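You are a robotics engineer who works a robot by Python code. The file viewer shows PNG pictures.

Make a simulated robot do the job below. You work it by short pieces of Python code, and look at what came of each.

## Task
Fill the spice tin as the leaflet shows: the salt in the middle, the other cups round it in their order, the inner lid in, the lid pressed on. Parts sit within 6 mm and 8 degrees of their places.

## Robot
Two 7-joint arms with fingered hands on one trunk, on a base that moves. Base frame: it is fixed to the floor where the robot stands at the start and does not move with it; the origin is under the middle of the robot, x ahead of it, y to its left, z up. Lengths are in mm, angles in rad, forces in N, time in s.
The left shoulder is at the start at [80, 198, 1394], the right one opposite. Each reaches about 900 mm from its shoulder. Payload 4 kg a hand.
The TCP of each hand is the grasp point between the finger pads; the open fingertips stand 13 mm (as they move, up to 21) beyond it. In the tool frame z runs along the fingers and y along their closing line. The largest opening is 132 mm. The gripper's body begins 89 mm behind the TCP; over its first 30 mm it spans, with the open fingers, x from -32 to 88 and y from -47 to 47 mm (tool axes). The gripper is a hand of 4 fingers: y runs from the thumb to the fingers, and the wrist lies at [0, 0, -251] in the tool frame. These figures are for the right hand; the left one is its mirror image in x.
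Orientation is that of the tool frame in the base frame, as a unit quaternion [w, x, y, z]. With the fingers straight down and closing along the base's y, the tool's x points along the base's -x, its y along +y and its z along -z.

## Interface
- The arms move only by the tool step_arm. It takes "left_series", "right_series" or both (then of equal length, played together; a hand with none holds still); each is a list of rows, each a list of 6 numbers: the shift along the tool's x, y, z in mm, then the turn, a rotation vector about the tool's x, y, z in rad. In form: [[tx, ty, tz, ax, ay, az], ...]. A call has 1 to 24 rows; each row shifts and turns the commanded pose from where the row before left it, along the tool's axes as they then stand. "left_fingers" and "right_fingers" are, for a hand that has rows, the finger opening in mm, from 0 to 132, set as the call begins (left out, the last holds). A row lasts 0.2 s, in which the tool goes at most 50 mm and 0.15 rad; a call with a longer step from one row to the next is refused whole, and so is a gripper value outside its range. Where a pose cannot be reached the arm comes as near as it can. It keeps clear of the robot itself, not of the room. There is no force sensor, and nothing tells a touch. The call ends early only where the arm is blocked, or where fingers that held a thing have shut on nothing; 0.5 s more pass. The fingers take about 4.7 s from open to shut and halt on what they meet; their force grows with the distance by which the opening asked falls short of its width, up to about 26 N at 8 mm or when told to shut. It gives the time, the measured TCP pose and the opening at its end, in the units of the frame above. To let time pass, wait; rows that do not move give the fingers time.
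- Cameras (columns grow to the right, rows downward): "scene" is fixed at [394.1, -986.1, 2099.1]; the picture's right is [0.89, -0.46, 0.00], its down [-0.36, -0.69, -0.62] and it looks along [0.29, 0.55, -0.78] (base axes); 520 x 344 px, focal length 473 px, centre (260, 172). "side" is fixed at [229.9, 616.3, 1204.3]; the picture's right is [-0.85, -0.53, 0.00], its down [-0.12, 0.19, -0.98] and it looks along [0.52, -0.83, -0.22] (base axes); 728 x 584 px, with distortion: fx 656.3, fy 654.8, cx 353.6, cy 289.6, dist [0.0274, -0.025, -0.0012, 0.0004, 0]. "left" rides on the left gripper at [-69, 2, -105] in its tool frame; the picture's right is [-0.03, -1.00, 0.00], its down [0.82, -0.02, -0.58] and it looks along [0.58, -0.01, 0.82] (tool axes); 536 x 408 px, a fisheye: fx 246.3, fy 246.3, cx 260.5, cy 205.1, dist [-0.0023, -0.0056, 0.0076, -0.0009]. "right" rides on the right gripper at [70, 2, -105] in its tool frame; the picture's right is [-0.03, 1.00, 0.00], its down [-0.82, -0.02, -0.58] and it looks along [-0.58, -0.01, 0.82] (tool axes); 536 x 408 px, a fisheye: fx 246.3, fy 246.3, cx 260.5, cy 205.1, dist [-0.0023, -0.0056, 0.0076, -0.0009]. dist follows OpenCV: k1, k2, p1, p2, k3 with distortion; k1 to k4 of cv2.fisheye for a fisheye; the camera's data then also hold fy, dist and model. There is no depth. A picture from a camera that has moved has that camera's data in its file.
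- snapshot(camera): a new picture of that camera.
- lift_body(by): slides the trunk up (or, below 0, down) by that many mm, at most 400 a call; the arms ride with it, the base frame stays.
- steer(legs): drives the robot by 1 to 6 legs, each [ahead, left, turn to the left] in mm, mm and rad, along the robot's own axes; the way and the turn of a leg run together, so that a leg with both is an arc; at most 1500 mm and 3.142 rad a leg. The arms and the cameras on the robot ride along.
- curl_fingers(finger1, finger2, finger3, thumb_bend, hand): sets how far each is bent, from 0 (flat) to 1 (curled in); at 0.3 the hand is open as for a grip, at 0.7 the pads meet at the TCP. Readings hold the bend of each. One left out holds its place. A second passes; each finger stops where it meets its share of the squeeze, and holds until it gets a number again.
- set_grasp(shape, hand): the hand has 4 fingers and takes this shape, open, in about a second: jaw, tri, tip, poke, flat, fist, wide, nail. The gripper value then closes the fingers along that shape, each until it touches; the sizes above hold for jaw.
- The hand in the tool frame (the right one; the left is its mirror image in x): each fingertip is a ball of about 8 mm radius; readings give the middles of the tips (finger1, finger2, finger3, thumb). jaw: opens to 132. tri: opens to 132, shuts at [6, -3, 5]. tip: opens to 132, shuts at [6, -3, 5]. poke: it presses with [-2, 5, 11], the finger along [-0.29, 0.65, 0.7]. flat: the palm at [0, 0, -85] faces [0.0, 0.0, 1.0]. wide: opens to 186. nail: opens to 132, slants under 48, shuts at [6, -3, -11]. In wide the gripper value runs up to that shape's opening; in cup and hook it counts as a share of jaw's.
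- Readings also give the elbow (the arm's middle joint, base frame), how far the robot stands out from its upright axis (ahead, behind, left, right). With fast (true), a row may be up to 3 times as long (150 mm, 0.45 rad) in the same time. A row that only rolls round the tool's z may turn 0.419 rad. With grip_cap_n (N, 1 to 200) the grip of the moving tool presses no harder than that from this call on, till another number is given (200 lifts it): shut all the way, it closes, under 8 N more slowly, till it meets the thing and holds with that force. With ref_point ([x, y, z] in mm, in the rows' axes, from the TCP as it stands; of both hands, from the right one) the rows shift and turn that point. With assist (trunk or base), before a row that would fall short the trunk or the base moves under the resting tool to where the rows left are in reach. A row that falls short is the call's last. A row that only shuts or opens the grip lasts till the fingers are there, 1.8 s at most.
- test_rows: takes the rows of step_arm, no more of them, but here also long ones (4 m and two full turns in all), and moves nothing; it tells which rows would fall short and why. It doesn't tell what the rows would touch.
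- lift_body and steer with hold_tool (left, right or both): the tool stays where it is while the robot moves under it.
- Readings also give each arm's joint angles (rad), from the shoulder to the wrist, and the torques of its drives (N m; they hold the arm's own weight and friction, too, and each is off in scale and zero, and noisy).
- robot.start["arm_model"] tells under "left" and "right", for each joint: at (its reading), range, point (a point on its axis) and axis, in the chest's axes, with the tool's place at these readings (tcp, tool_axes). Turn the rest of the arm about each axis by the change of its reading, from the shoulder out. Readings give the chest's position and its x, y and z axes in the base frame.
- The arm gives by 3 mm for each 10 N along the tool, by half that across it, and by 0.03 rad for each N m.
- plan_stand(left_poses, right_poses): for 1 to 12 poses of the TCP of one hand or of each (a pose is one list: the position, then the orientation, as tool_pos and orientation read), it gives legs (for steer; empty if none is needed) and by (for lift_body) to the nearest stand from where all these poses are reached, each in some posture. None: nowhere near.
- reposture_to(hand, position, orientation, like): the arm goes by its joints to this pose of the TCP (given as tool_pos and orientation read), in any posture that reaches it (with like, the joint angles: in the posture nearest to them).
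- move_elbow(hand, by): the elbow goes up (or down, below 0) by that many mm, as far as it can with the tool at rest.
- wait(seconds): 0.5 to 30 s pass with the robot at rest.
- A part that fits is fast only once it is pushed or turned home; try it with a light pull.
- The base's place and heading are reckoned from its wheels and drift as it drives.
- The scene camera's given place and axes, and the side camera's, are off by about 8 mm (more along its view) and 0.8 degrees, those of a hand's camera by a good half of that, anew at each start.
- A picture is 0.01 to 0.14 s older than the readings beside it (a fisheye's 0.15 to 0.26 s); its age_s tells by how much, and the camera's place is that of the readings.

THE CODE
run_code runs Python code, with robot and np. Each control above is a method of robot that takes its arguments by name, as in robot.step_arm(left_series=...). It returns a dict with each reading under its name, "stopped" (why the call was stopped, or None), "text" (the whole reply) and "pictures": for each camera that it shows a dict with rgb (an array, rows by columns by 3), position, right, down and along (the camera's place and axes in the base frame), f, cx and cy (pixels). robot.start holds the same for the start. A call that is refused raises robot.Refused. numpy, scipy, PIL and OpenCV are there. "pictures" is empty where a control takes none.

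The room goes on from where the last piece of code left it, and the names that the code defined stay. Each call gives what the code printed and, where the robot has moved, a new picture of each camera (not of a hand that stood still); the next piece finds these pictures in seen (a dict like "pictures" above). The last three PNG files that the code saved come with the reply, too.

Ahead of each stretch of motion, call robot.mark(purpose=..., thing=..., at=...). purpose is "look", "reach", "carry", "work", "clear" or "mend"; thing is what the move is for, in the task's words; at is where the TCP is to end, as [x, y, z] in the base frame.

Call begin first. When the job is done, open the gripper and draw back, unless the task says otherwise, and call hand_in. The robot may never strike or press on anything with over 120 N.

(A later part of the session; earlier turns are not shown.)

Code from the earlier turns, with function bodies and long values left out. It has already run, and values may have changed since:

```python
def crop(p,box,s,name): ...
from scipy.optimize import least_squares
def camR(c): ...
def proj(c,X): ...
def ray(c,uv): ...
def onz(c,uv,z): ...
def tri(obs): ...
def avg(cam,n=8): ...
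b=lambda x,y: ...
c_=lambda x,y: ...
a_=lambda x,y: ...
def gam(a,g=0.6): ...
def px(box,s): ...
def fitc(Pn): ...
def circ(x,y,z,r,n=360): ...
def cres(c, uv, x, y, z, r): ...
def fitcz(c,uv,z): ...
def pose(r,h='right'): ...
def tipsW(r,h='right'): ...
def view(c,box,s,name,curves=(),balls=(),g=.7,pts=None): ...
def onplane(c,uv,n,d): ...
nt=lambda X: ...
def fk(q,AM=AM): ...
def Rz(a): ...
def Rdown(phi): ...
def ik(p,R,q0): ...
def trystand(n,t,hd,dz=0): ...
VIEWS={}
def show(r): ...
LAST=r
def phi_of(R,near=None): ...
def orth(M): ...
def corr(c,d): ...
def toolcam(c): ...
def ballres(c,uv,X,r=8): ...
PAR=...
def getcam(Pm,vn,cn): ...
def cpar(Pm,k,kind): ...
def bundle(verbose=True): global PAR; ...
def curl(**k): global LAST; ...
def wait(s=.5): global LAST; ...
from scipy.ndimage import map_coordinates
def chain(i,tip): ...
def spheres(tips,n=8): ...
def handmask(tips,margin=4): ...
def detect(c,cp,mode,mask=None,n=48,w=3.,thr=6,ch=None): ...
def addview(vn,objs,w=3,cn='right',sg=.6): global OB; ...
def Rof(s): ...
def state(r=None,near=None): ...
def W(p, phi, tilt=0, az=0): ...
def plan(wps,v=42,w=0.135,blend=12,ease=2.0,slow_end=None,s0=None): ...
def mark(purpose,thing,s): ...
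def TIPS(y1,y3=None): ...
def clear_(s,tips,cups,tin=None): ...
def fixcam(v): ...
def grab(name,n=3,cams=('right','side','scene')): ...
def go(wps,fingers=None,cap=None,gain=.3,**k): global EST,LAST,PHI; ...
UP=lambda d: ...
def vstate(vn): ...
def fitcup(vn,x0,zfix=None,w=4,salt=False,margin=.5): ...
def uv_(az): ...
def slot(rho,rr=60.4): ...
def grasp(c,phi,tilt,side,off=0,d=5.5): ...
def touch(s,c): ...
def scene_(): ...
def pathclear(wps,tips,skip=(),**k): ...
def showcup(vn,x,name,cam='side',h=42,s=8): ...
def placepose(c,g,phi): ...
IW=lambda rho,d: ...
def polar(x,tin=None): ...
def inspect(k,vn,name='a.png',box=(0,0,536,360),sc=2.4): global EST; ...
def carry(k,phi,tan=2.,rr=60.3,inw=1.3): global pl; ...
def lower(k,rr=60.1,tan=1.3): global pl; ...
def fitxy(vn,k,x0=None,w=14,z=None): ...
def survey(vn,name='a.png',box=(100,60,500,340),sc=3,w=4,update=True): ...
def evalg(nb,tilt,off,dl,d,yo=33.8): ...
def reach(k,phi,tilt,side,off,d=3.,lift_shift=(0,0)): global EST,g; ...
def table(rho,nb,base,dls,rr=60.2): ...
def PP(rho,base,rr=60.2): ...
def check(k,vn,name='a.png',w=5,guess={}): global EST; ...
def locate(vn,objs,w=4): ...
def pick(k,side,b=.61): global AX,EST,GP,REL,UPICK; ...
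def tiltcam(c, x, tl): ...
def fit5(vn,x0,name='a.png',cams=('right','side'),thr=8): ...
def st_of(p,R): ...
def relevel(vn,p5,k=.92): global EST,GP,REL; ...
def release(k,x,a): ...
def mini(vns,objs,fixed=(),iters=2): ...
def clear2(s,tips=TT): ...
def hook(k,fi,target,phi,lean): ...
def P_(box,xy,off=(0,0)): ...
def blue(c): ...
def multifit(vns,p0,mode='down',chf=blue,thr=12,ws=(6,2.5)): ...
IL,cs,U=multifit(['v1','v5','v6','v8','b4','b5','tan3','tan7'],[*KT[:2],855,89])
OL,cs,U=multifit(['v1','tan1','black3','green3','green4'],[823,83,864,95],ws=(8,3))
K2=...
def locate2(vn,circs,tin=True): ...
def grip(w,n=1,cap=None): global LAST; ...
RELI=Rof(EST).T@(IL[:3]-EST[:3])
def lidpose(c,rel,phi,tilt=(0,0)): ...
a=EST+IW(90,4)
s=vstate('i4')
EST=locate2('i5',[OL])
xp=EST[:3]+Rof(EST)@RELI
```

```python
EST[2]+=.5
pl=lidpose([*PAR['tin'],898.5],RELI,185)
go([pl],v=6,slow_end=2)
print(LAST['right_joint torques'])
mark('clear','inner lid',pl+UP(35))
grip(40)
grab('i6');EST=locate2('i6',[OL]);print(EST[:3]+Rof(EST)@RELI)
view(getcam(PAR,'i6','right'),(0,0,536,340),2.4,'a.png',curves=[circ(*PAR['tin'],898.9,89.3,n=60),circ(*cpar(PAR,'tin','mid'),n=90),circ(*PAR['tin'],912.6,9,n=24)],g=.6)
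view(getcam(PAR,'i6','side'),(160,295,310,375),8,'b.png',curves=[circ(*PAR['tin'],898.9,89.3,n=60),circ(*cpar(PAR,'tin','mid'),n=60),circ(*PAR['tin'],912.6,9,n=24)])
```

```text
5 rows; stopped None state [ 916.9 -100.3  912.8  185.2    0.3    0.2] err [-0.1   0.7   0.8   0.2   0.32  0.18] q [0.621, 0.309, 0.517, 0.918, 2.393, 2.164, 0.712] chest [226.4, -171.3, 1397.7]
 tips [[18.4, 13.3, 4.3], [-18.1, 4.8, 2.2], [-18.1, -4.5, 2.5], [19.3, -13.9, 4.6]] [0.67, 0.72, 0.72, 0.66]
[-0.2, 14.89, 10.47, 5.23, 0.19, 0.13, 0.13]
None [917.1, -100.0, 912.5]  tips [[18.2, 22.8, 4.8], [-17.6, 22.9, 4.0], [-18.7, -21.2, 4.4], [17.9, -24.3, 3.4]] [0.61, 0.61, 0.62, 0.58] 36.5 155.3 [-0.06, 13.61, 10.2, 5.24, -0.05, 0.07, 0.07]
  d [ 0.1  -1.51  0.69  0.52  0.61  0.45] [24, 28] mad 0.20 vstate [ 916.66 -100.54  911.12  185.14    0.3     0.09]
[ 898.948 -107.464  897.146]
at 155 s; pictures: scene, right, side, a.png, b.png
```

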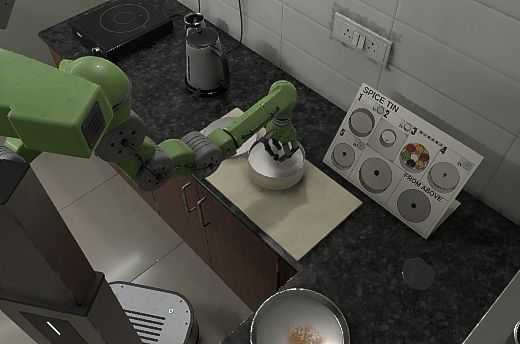

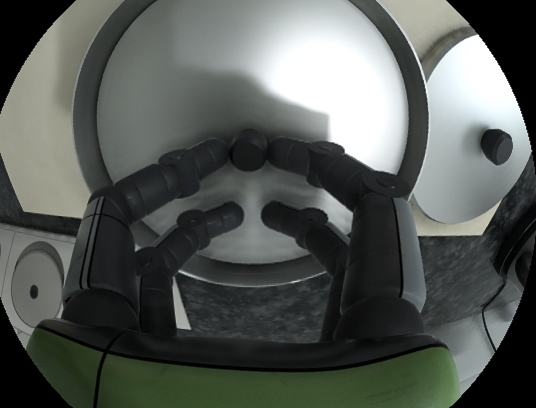

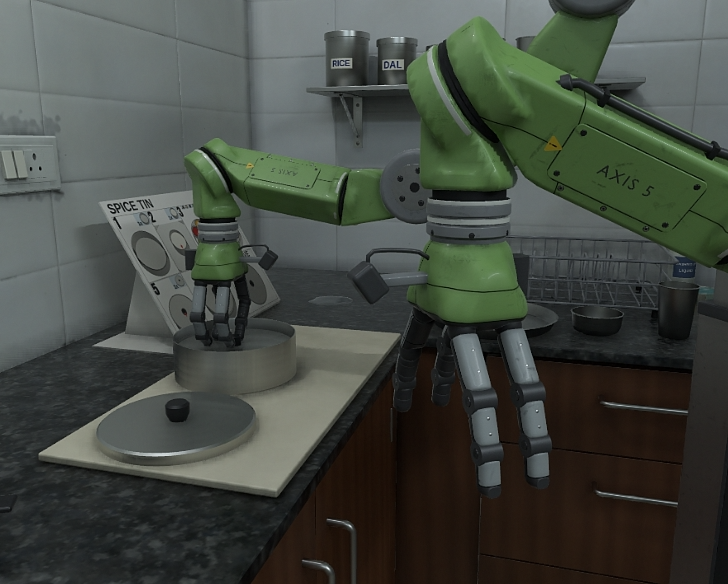

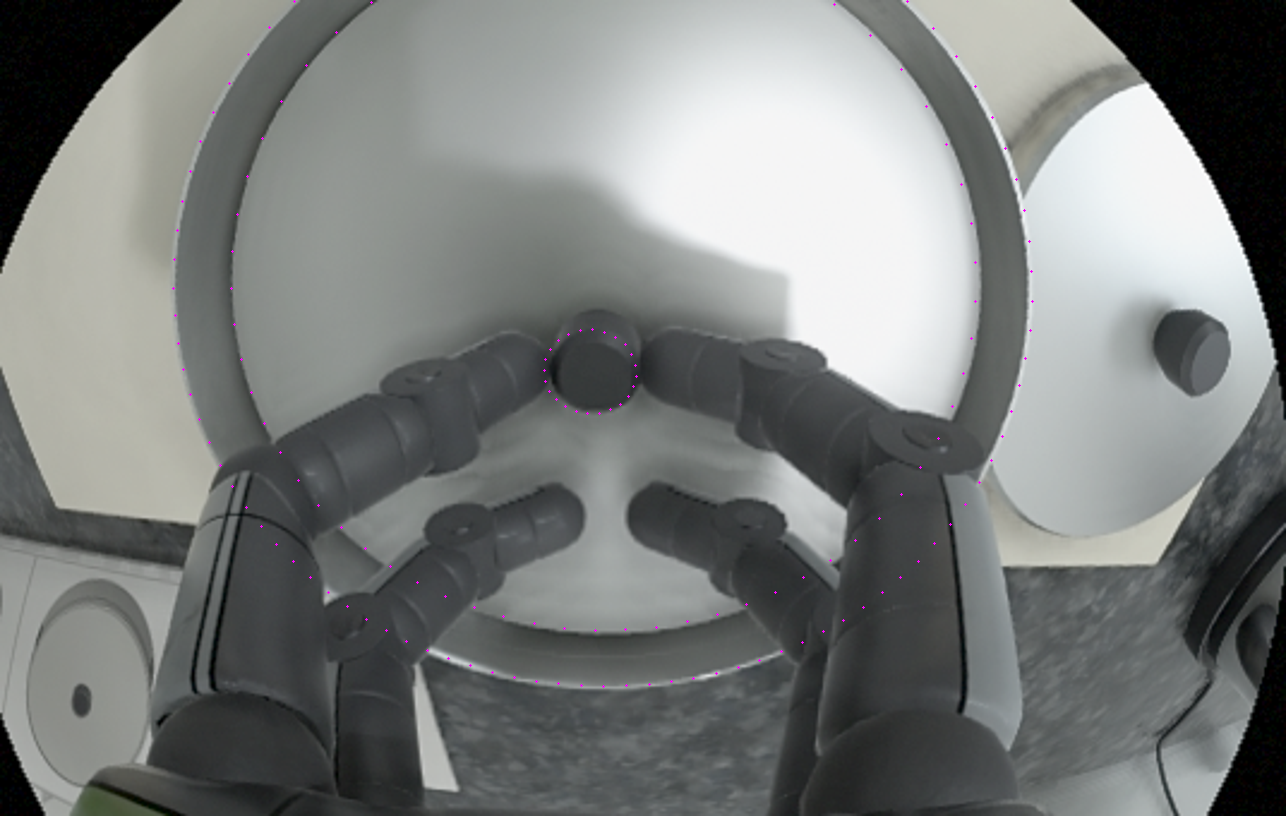

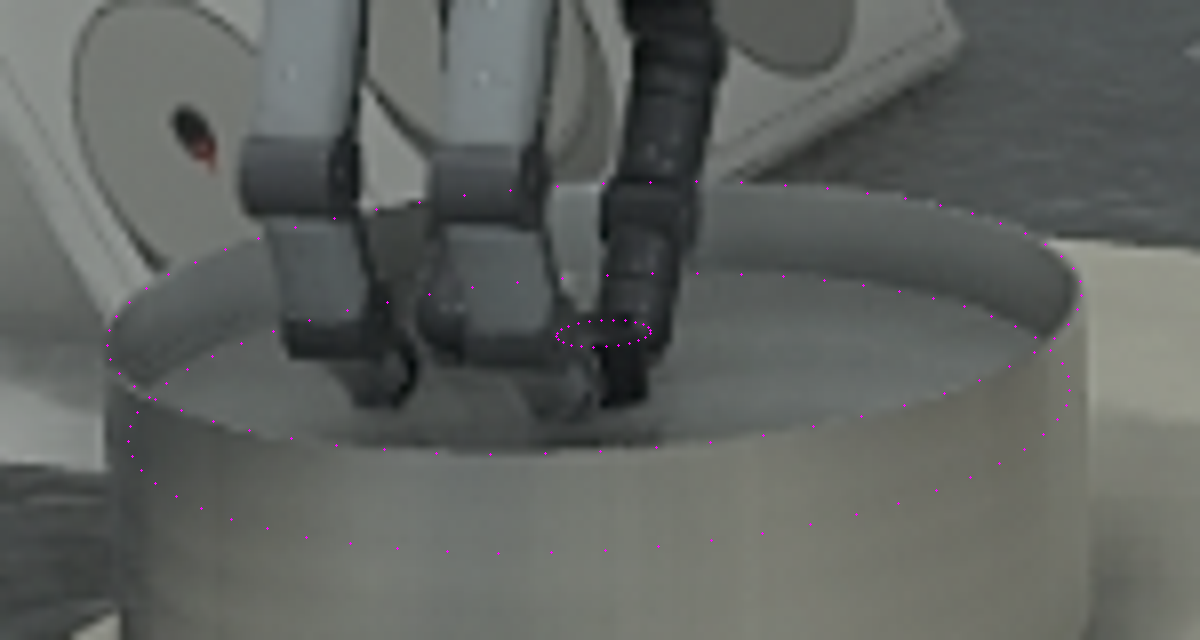

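```python
g=lidpose([*OL[:2],881.5],[18,0,0],205)
mark('reach','lid',g)
a=EST.copy();a[2]=952;b_=g.copy();b_[2]=950
go([a,b_,g+UP(26)],fingers=46,v=34,blend=10,slow_end=8,ease=3)
wait(.5)
grab('o0');EST=locate2('o0',[OL])
go([g],v=9,slow_end=2.5)
wait(.5)
grab('o1');EST=locate2('o1',[OL]);print(Rof(EST).T@(K2-EST[:3]),LAST['right_joint torques'])
view(getcam(PAR,'o1','right'),(0,0,460,300),2.8,'a.png',curves=[circ(*K2,14,n=24),circ(*OL,n=60),circ(*cpar(PAR,'tin','mid'),n=90)],balls=[(EST[:3]+Rof(EST)@X,8) for X in np.array(LAST['right_fingertips'])],g=.5)
view(getcam(PAR,'o1','scene'),(240,125,315,195),10,'c.png',curves=[circ(*PAR['tin'],898.9,89.3,n=60),circ(*cpar(PAR,'tin','mid'),n=60)])
```

```text
12 rows; stopped None state [833.9  93.8 908.  205.   -0.1  -0. ] err [-1.1  -0.2   1.   -0.04 -0.11 -0.04] q [0.204, 0.398, 0.435, 0.859, 2.433, 2.082, 0.831] chest [226.2, -169.5, 1401.3]
 tips [[17.4, 31.8, 5.0], [-18.7, 31.5, 5.6], [-19.1, -31.4, 6.5], [18.2, -31.7, 5.5]] [0.56, 0.56, 0.56, 0.56]
[834.1, 93.4, 908.0]  tips [[17.4, 31.8, 5.0], [-18.7, 31.5, 5.6], [-19.1, -31.4, 6.5], [18.2, -31.7, 5.5]] [0.56, 0.56, 0.56, 0.56] 46.4 158.7
  d [-0.4  -0.87 -0.06 -0.87 -1.68  6.68] [40, 15] mad 0.34 vstate [834.09  92.68 907.75 205.31  -0.18  -0.21]
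6 rows; stopped None state [836.   95.3 882.5 204.5   0.1   0.4] err [ 1.   1.3  1.5 -0.5  0.1  0.4] q [0.208, 0.447, 0.349, 0.813, 2.499, 1.97, 0.897] chest [225.7, -169.9, 1401.3]
 tips [[17.4, 31.8, 5.0], [-18.7, 31.5, 5.6], [-18.1, -30.6, 4.4], [18.2, -31.7, 5.5]] [0.56, 0.56, 0.56, 0.56]
[836.1, 95.2, 882.4]  tips [[17.4, 31.8, 5.0], [-18.7, 31.5, 5.6], [-18.1, -30.6, 4.4], [18.2, -31.7, 5.5]] [0.56, 0.56, 0.56, 0.56] 46.4 160.9
  d [-1.79 -1.04  0.18 -2.66 -2.08  6.29] [38, 9] mad 0.33 vstate [836.03  93.12 880.77 204.8   -0.08   0.43]
[16.799  1.754 -6.535] [-0.3, 15.93, 10.79, 5.57, 0.1, -0.05, 0.08]
at 161 s; pictures: scene, right, side, a.png, c.png
```

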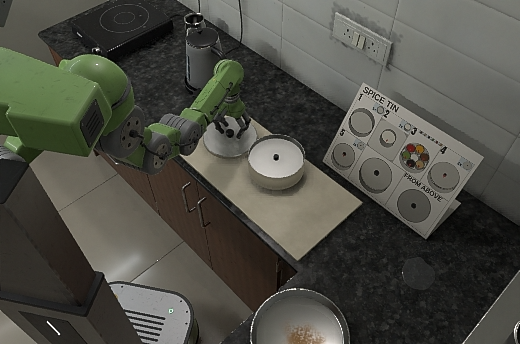

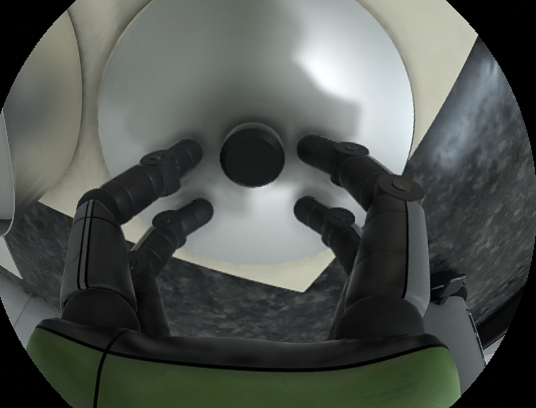

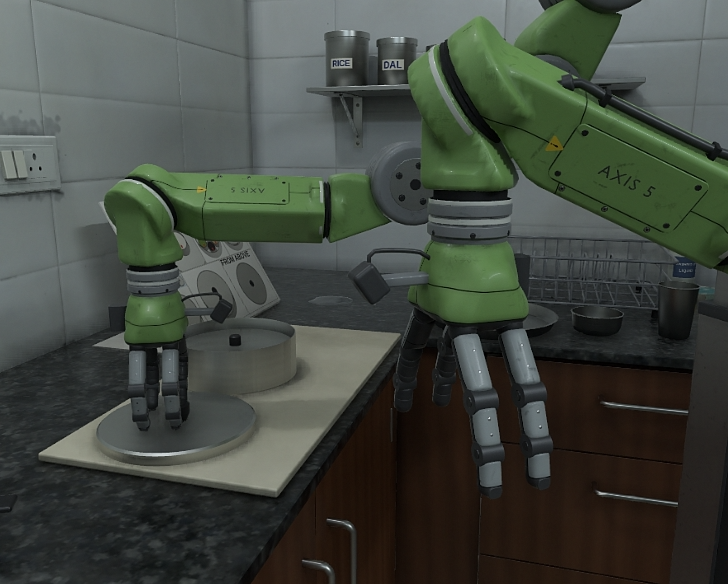

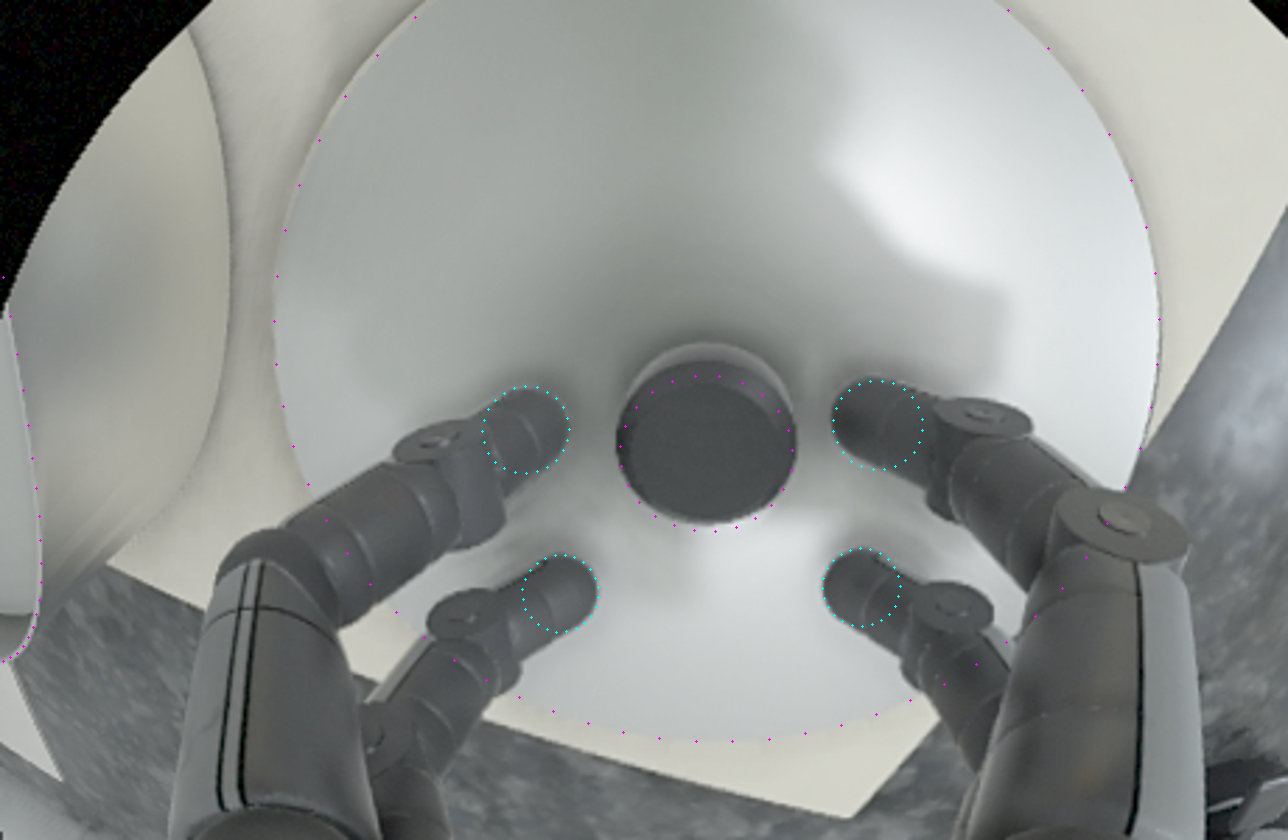

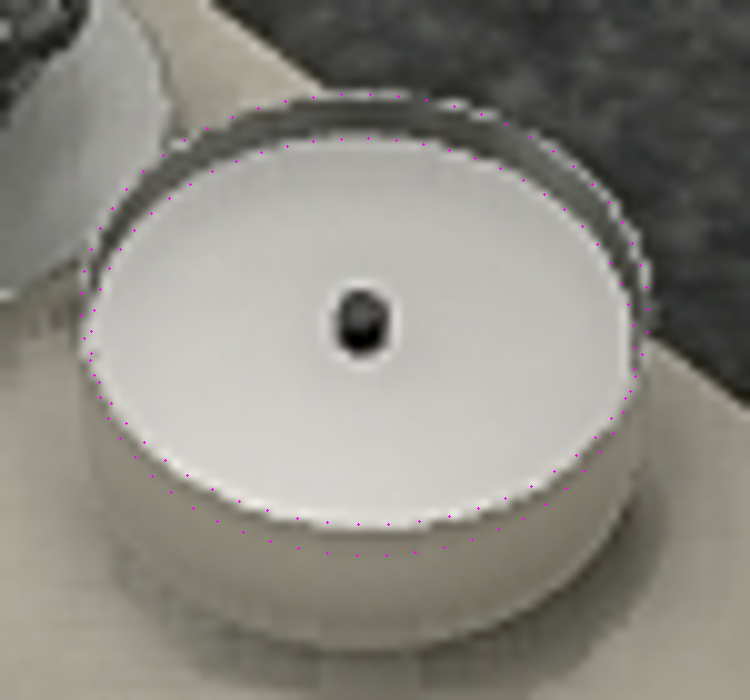

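```python
grip(0)
grab('o2');PAR['d_o2']=np.zeros(6);EST=(vstate('o2')+EST)/2
mark('carry','lid',[*PAR['tin'],938])
go([EST+UP(12)],v=6)
wait(.5)
grab('o3');PAR['d_o3']=np.zeros(6);s=vstate('o3');RELO=Rof(vstate('o2')).T@(np.r_[OL[:2],865.3]-vstate('o2')[:3]);print(RELO)
xp=s[:3]+Rof(s)@RELO
def lidc(x): return [circ(*(x-[0,0,1.5]),95.5,n=60),circ(*(x-[0,0,12.8]),95.5,n=60),circ(*(x+[0,0,22]),13.5,n=20)]
view(getcam(PAR,'o3','right'),(60,0,460,300),3,'a.png',curves=lidc(xp),g=.5)
view(getcam(PAR,'o3','side'),(90,370,265,475),7,'b.png',curves=lidc(xp))
print(LAST['right_joint torques'])
```

```text
None [835.9, 95.3, 880.3]  tips [[18.2, 20.8, 4.1], [-18.1, 2.6, 4.6], [-18.0, -6.8, 3.6], [18.4, -17.8, 4.1]] [0.63, 0.72, 0.71, 0.63] 16.4 163.8 [-0.19, 16.78, 11.5, 6.22, 0.09, -0.05, 0.07]
4 rows; stopped None state [836.1  94.8 893.  204.5   0.1   0.7] err [ 0.46  0.95  0.43 -0.1   0.14  0.14] q [0.208, 0.431, 0.382, 0.831, 2.477, 2.019, 0.871] chest [226.4, -169.6, 1401.3]
 tips [[18.2, 20.8, 4.1], [-18.1, 2.6, 4.6], [-18.0, -6.8, 3.6], [18.4, -17.8, 4.1]] [0.63, 0.72, 0.71, 0.63]
[836.2, 94.9, 893.0]  tips [[18.2, 20.8, 4.1], [-18.1, 2.6, 4.6], [-18.0, -6.8, 3.6], [18.4, -17.8, 4.1]] [0.63, 0.72, 0.71, 0.63] 16.4 165.4
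[17.194 -0.333 15.198]
[-0.22, 17.51, 12.22, 6.39, 0.08, 0.04, 0.12]
at 165 s; pictures: scene, right, side, a.png, b.png
```

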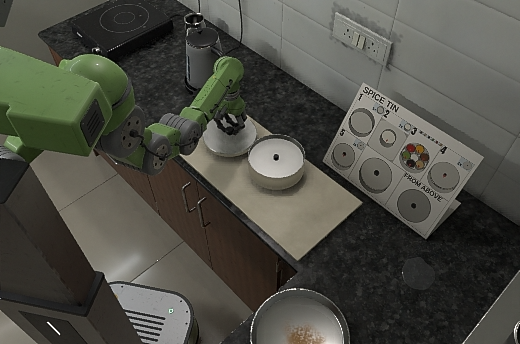

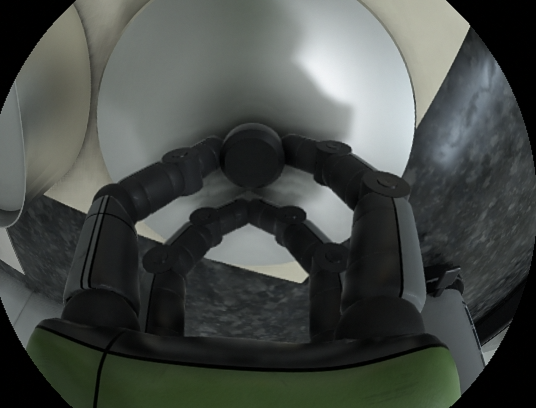

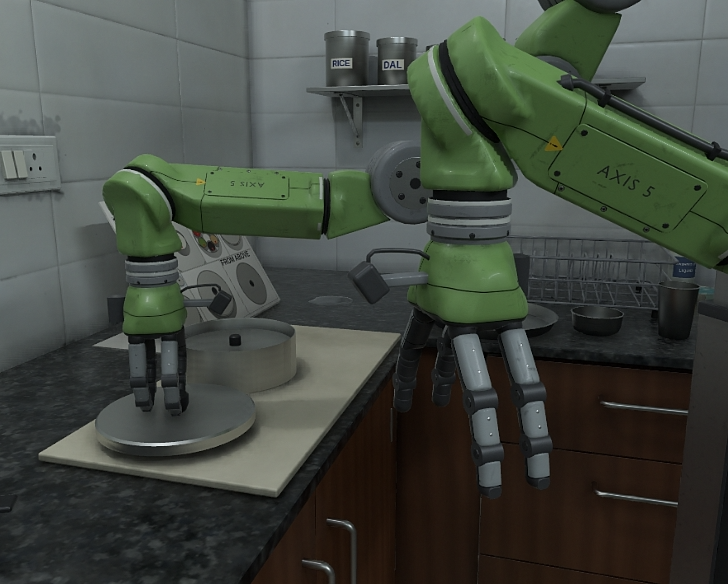

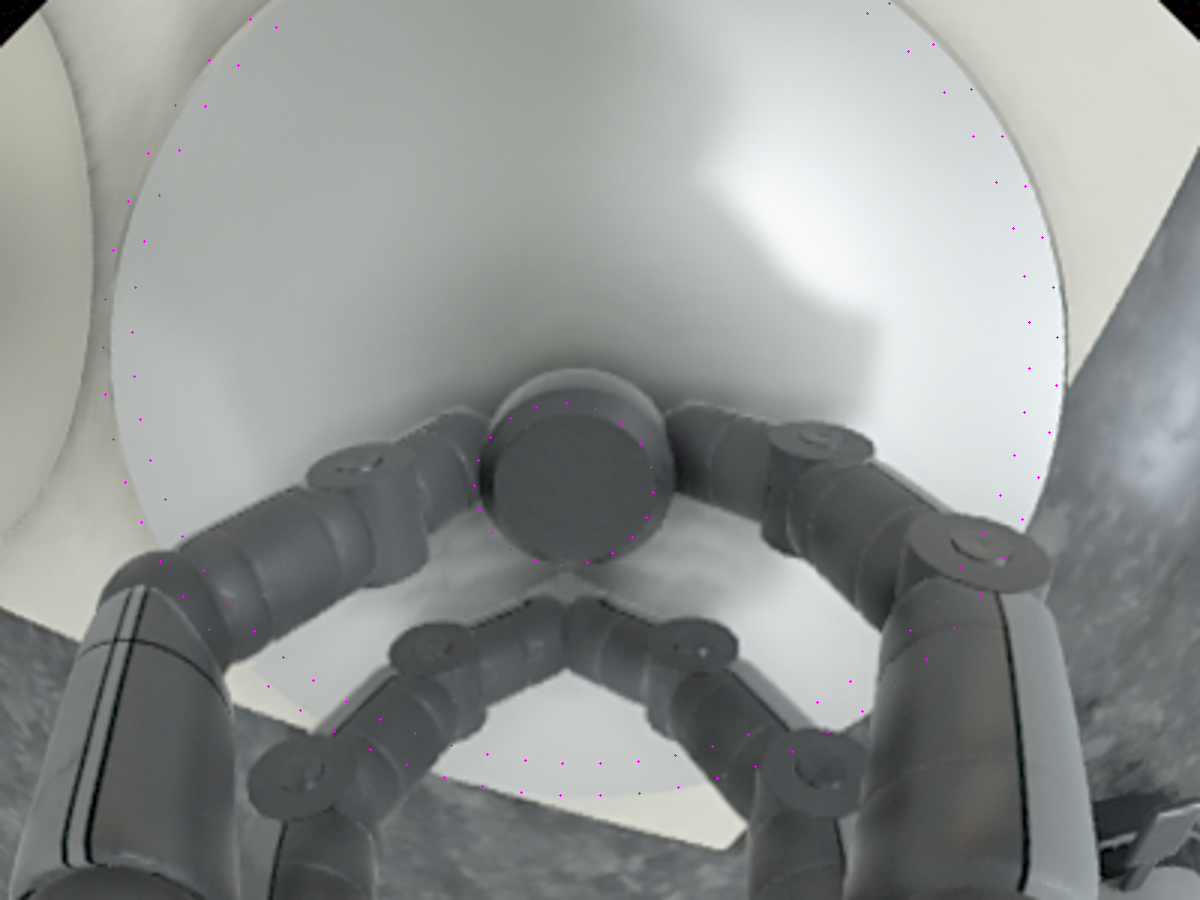

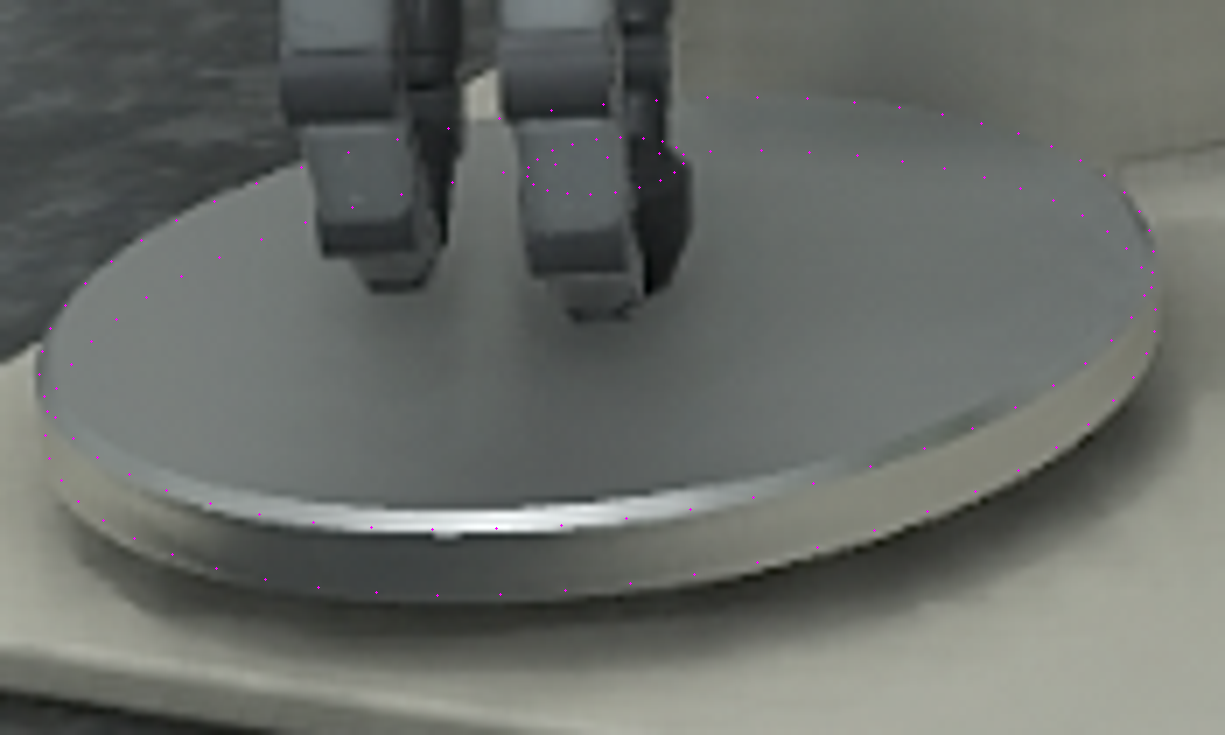

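```python
def lid_in_hand(vn,rel):
    c=getcam(PAR,vn,'right');s=vstate(vn);x=s[:3]+Rof(s)@rel-[0,0,1.5];m=handmask(VIEWS[vn]['r']['right_fingertips'],3)
    for w in(4,2):
        u=detect(c,(*x,95.3),'down',m,n=120,w=w,thr=10,ch=blue(c))
        r_=least_squares(lambda p:cres(c,u,*p,95.3),x,loss='soft_l1',f_scale=.5);x=r_.x
    out=Rof(s).T@(x+[0,0,1.5]-s[:3]);print('  lid in hand',out,len(u),np.median(abs(r_.fun)));return out
RELO=lid_in_hand('o3',np.array([17.5,1.4,15]));lid_in_hand('o2',RELO)
TL=(0.0,0.45);EST=vstate('o3')+[0,-.8,0,0,0,0]
a=EST.copy();a[2]=972
go([a,lidpose([*PAR['tin'],957],RELO,204.6,TL),lidpose([*PAR['tin'],938.5],RELO,204.6,TL)],v=26,blend=8,slow_end=5,ease=3)
wait(.5)
grab('o4',8);PAR['d_o4']=np.zeros(6);s=vstate('o4');lid_in_hand('o4',RELO);xp=s[:3]+Rof(s)@RELO;print(xp,PAR['tin'],LAST['right_joint torques'])
TINB=lambda:[circ(*PAR['tin'],z,93,n=60) for z in(890,856)]
view(getcam(PAR,'o4','right'),(0,0,536,340),2.4,'a.png',curves=lidc(xp),g=.6)
view(getcam(PAR,'o4','side'),(160,295,310,400),8,'b.png',curves=lidc(xp)+TINB())
view(getcam(PAR,'o4','scene'),(240,125,315,195),12,'c.png',curves=lidc(xp)+TINB())
```

```text
lid in hand [16.813  1.736 14.965] 53 0.29516621117268954
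  lid in hand [16.493  1.634 14.854] 61 0.29078214134075414
16 rows; stopped None state [912.8 -99.6 951.2 204.9   0.1   0. ] err [-0.89 -0.66 -2.16  0.26  0.11 -0.41] q [0.611, 0.257, 0.661, 0.901, 2.309, 2.292, 0.297] chest [228.0, -171.7, 1401.1]
 tips [[18.2, 20.8, 4.1], [-18.1, 2.6, 4.6], [-18.0, -6.8, 3.6], [18.4, -17.8, 4.1]] [0.63, 0.72, 0.71, 0.63]
[913.0, -99.8, 951.3]  tips [[18.2, 20.8, 4.1], [-18.1, 2.6, 4.6], [-18.0, -6.8, 3.6], [18.4, -17.8, 4.1]] [0.63, 0.72, 0.71, 0.63] 16.4 169.5
  lid in hand [16.928  1.586 15.022] 43 0.11594601421047004
[ 899.313 -108.838  936.851] [ 899.674 -108.56 ] [-0.25, 16.1, 12.72, 6.49, 0.03, 0.03, 0.1]
at 169 s; pictures: scene, right, side, a.png, b.png, c.png
```

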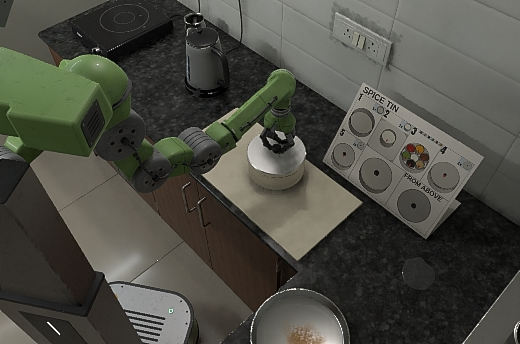

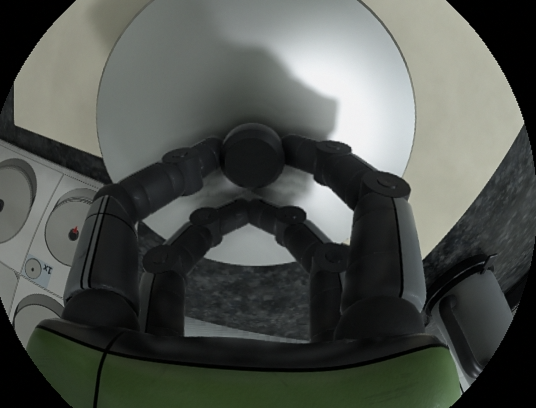

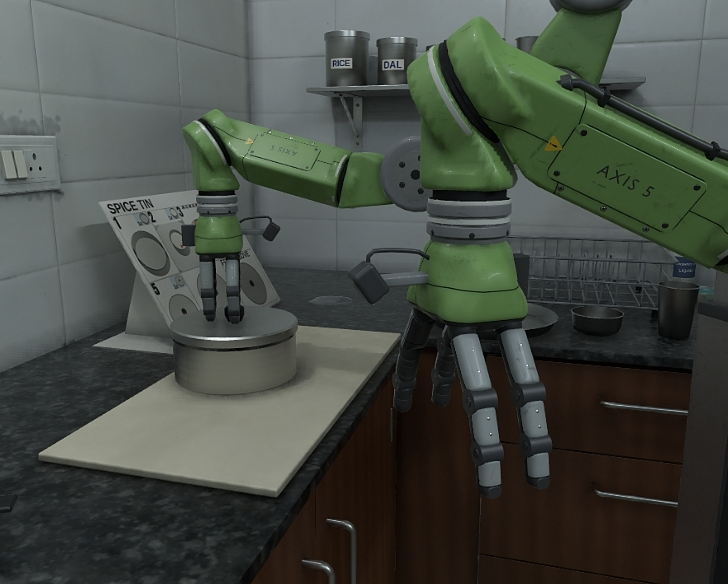

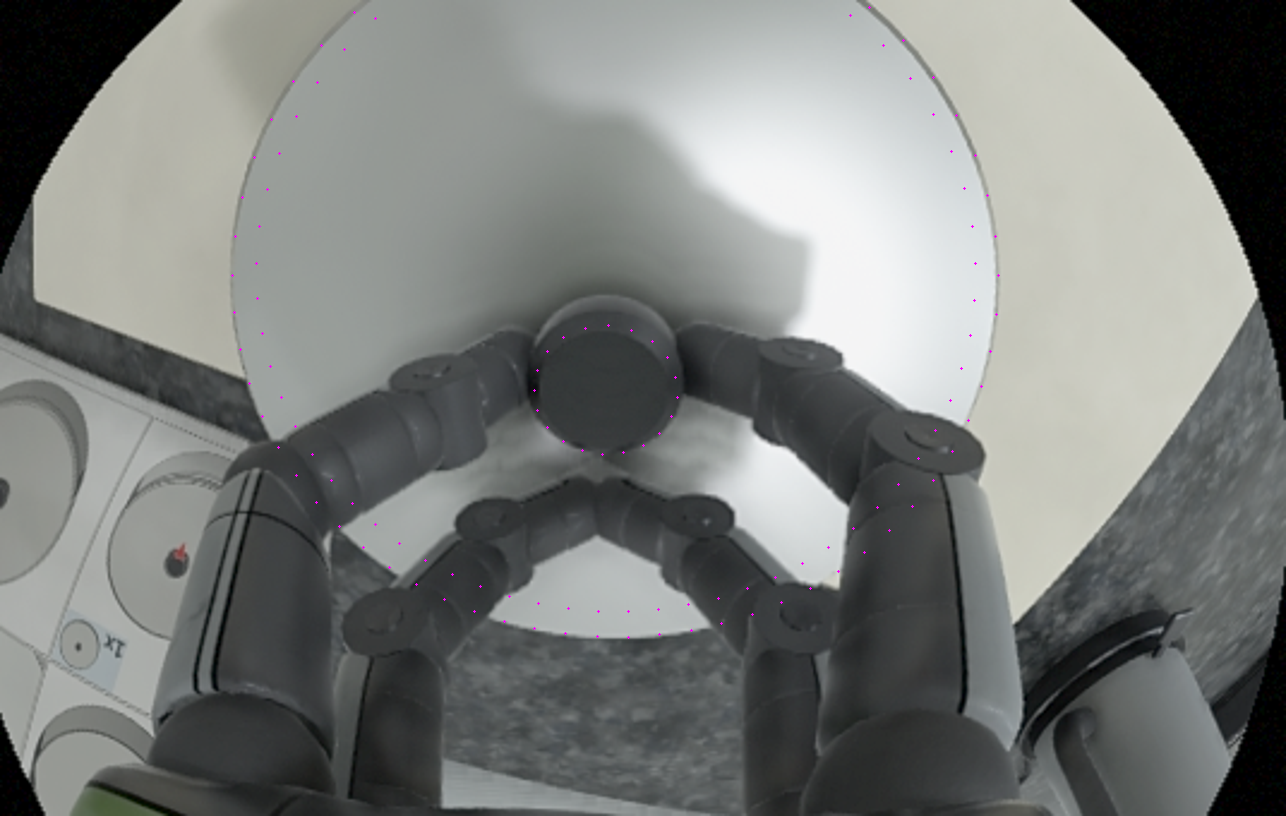

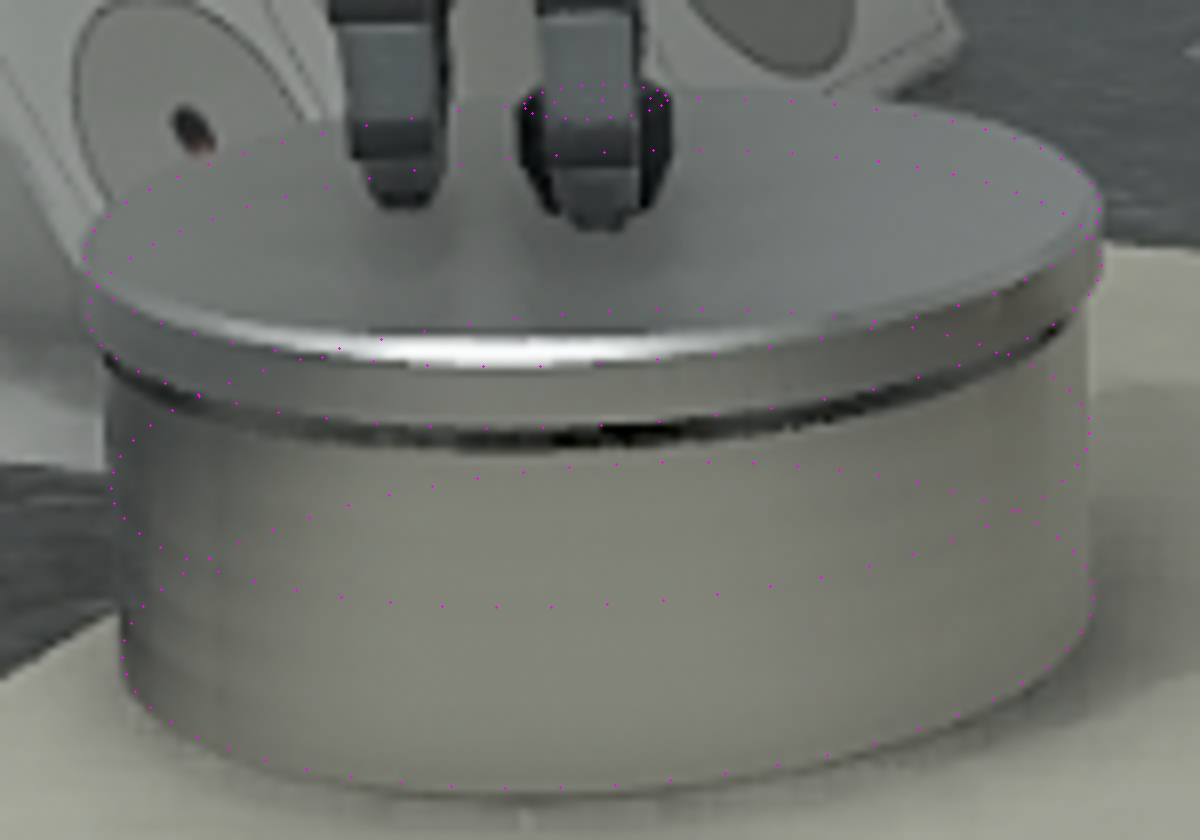

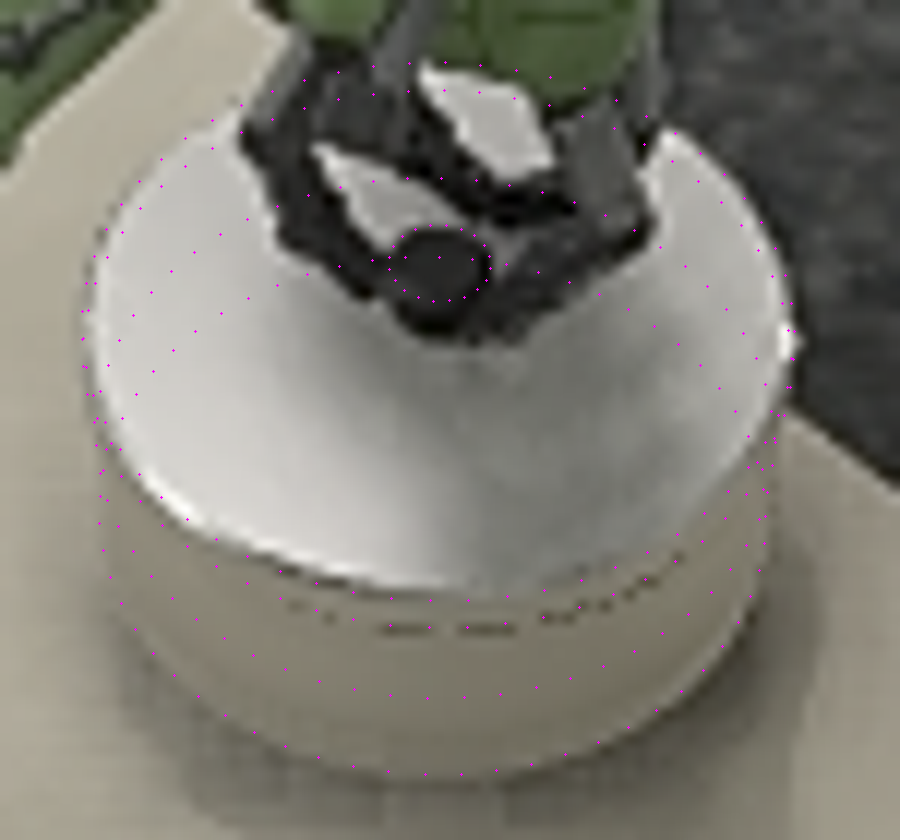

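```python
TQ0=np.array(LAST['right_joint torques'])+[0,.4,-.35,-.15,0,0,0]
def force():
    q=np.array(LAST['right_joint angles']);p=fk(q)[0];J=np.array([(fk(q+1e-4*np.eye(7)[i])[0]-p)[2]/1e-4/1000 for i in(1,2,3)])
    d=(TQ0-np.array(LAST['right_joint torques']))[1:4];return (d/J).round(1)
def lid_side(vn,z0):
    # height and tilt of the lid from the skirt's lower edge and the top's outline
    c=getcam(PAR,vn,'side');view(c,(160,295,310,400),8,'b.png',curves=lidc(np.r_[PAR['tin'],z0])+TINB())
EST=vstate('o4')+[.4,-.3,0,0,0,0]
TL=(0,.3)
pl=lidpose([*PAR['tin'],921.5],RELO,204.7,TL)
go([pl+UP(12),pl],v=3.5,blend=.6,slow_end=2)
wait(.5)
grab('o5',6);PAR['d_o5']=np.zeros(6);s=vstate('o5');rel=lid_in_hand('o5',RELO);xp=s[:3]+Rof(s)@rel;print(xp,force())
lid_side('o5',xp[2])
```

```text
6 rows; stopped None state [913.6 -97.7 936.2 204.5   0.    0.3] err [-0.03  1.21 -0.19 -0.2   0.03 -0.05] q [0.613, 0.267, 0.616, 0.902, 2.344, 2.238, 0.339] chest [228.3, -171.7, 1401.1]
 tips [[18.2, 20.8, 4.1], [-18.1, 2.6, 4.6], [-18.0, -6.8, 3.6], [18.4, -17.8, 4.1]] [0.63, 0.72, 0.71, 0.63]
[913.5, -97.7, 936.3]  tips [[17.4, 21.3, 4.8], [-18.1, 2.6, 4.6], [-18.0, -6.8, 3.6], [18.4, -17.8, 4.1]] [0.63, 0.72, 0.71, 0.63] 16.4 171.6
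  lid in hand [16.346  1.238 15.059] 45 0.12017508520229236
[ 899.881 -107.864  921.388] [1.6 0.4 0.4]
at 172 s; pictures: scene, right, side, b.png
```

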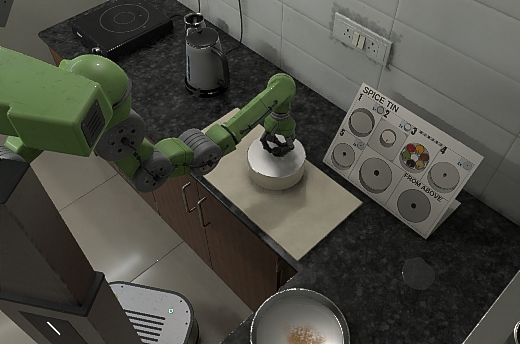

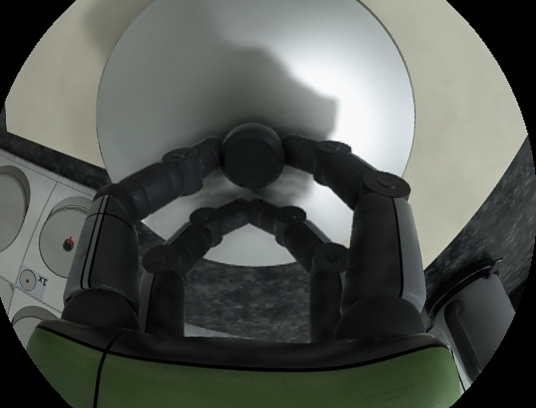

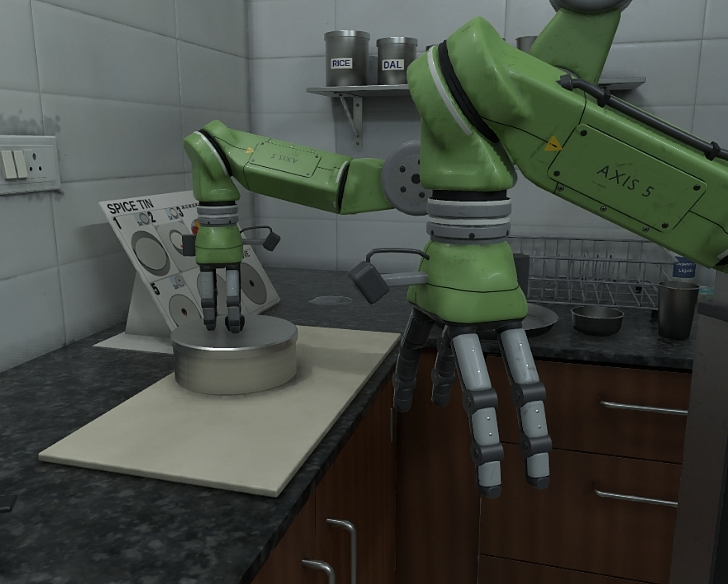

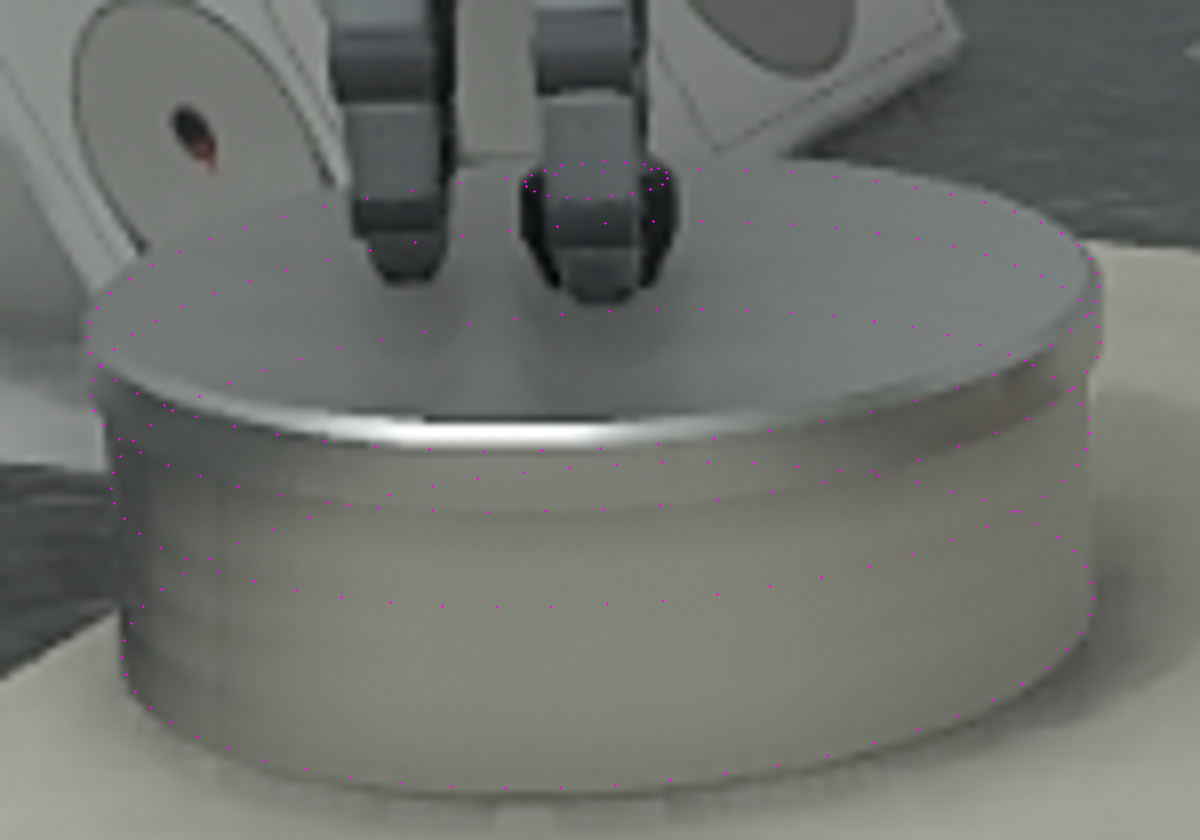

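```python
def lid_dz(vn,ref='o5'):
    out=[]
    for (x0,y0,x1,y1) in((180,340,196,352),(212,345,240,356),(262,338,280,348),(262,311,285,324),(176,318,186,332)):
        A_=VIEWS[ref]['side']['rgb'].astype(float).mean(2);B_=VIEWS[vn]['side']['rgb'].astype(float).mean(2)
        yy,xx=np.mgrid[y0:y1,x0:x1];a=np.gradient(A_,axis=0)[y0:y1,x0:x1];G=np.gradient(B_,axis=0);ds=np.arange(-4,4,.05)
        sc=[np.corrcoef(a.ravel(),map_coordinates(G[300:370,165:305],[yy+d-300,xx-165],order=3).ravel())[0,1] for d in ds];out.append(-ds[int(np.argmax(sc))]*1.6)
    return np.round(out,1)
def press(d,vn,v=2):
    global EST
    go([EST+UP(-d)],v=v,gain=0)
    wait(.5)
    grab(vn,4);PAR['d_'+vn]=np.zeros(6);s=vstate(vn);rel=lid_in_hand(vn,RELO);print('cmd z %.1f'%EST[2],'lid',s[:3]+Rof(s)@rel,'force',force(),'dz',lid_dz(vn))
EST=pl.copy()
mark('work','lid',pl+UP(-12))
press(5,'o6')
press(4,'o7')
lid_side('o7',920)
```

```text
5 rows; stopped None state [913.6 -98.8 936.1 204.5   0.    0.3] err [-0.03  0.11  4.71 -0.2   0.03 -0.05] q [0.613, 0.274, 0.607, 0.899, 2.349, 2.229, 0.344] chest [227.7, -172.2, 1400.3]
 tips [[18.3, 21.7, 3.5], [-18.1, 2.6, 4.6], [-18.0, -6.8, 3.6], [18.4, -17.8, 4.1]] [0.63, 0.72, 0.71, 0.63]
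[913.6, -98.8, 936.1]  tips [[18.3, 21.7, 3.5], [-18.1, 2.6, 4.6], [-18.0, -6.8, 3.6], [18.4, -17.8, 4.1]] [0.63, 0.72, 0.71, 0.63] 16.4 173.6
  lid in hand [16.731  1.376 14.736] 45 0.12172609924890339
cmd z 931.4 lid [ 900.074 -108.366  921.662] force [6.4 5.5 5.3] dz [-1.5 -1.3 -0.5 -0.9 -0.3]
4 rows; stopped None state [913.7 -98.4 935.7 204.5   0.2   0.2] err [ 0.07  0.51  8.31 -0.2   0.18 -0.11] q [0.611, 0.284, 0.597, 0.892, 2.356, 2.218, 0.353] chest [224.5, -171.3, 1402.4]
 tips [[18.3, 21.7, 3.5], [-18.1, 2.6, 4.6], [-18.0, -6.8, 3.6], [18.4, -17.8, 4.1]] [0.63, 0.72, 0.71, 0.63]
[913.8, -98.3, 935.7]  tips [[18.3, 21.7, 3.5], [-18.1, 2.6, 4.6], [-18.0, -6.8, 3.6], [18.4, -17.8, 4.1]] [0.63, 0.72, 0.71, 0.63] 16.5 175.4
  lid in hand [16.87   1.269 14.485] 45 0.14047271924377658
cmd z 927.4 lid [ 900.236 -108.039  921.495] force [12.8 12.4 11.1] dz [-2.  -1.4 -0.6 -1.  -0.3]
at 175 s; pictures: scene, side, b.png
```

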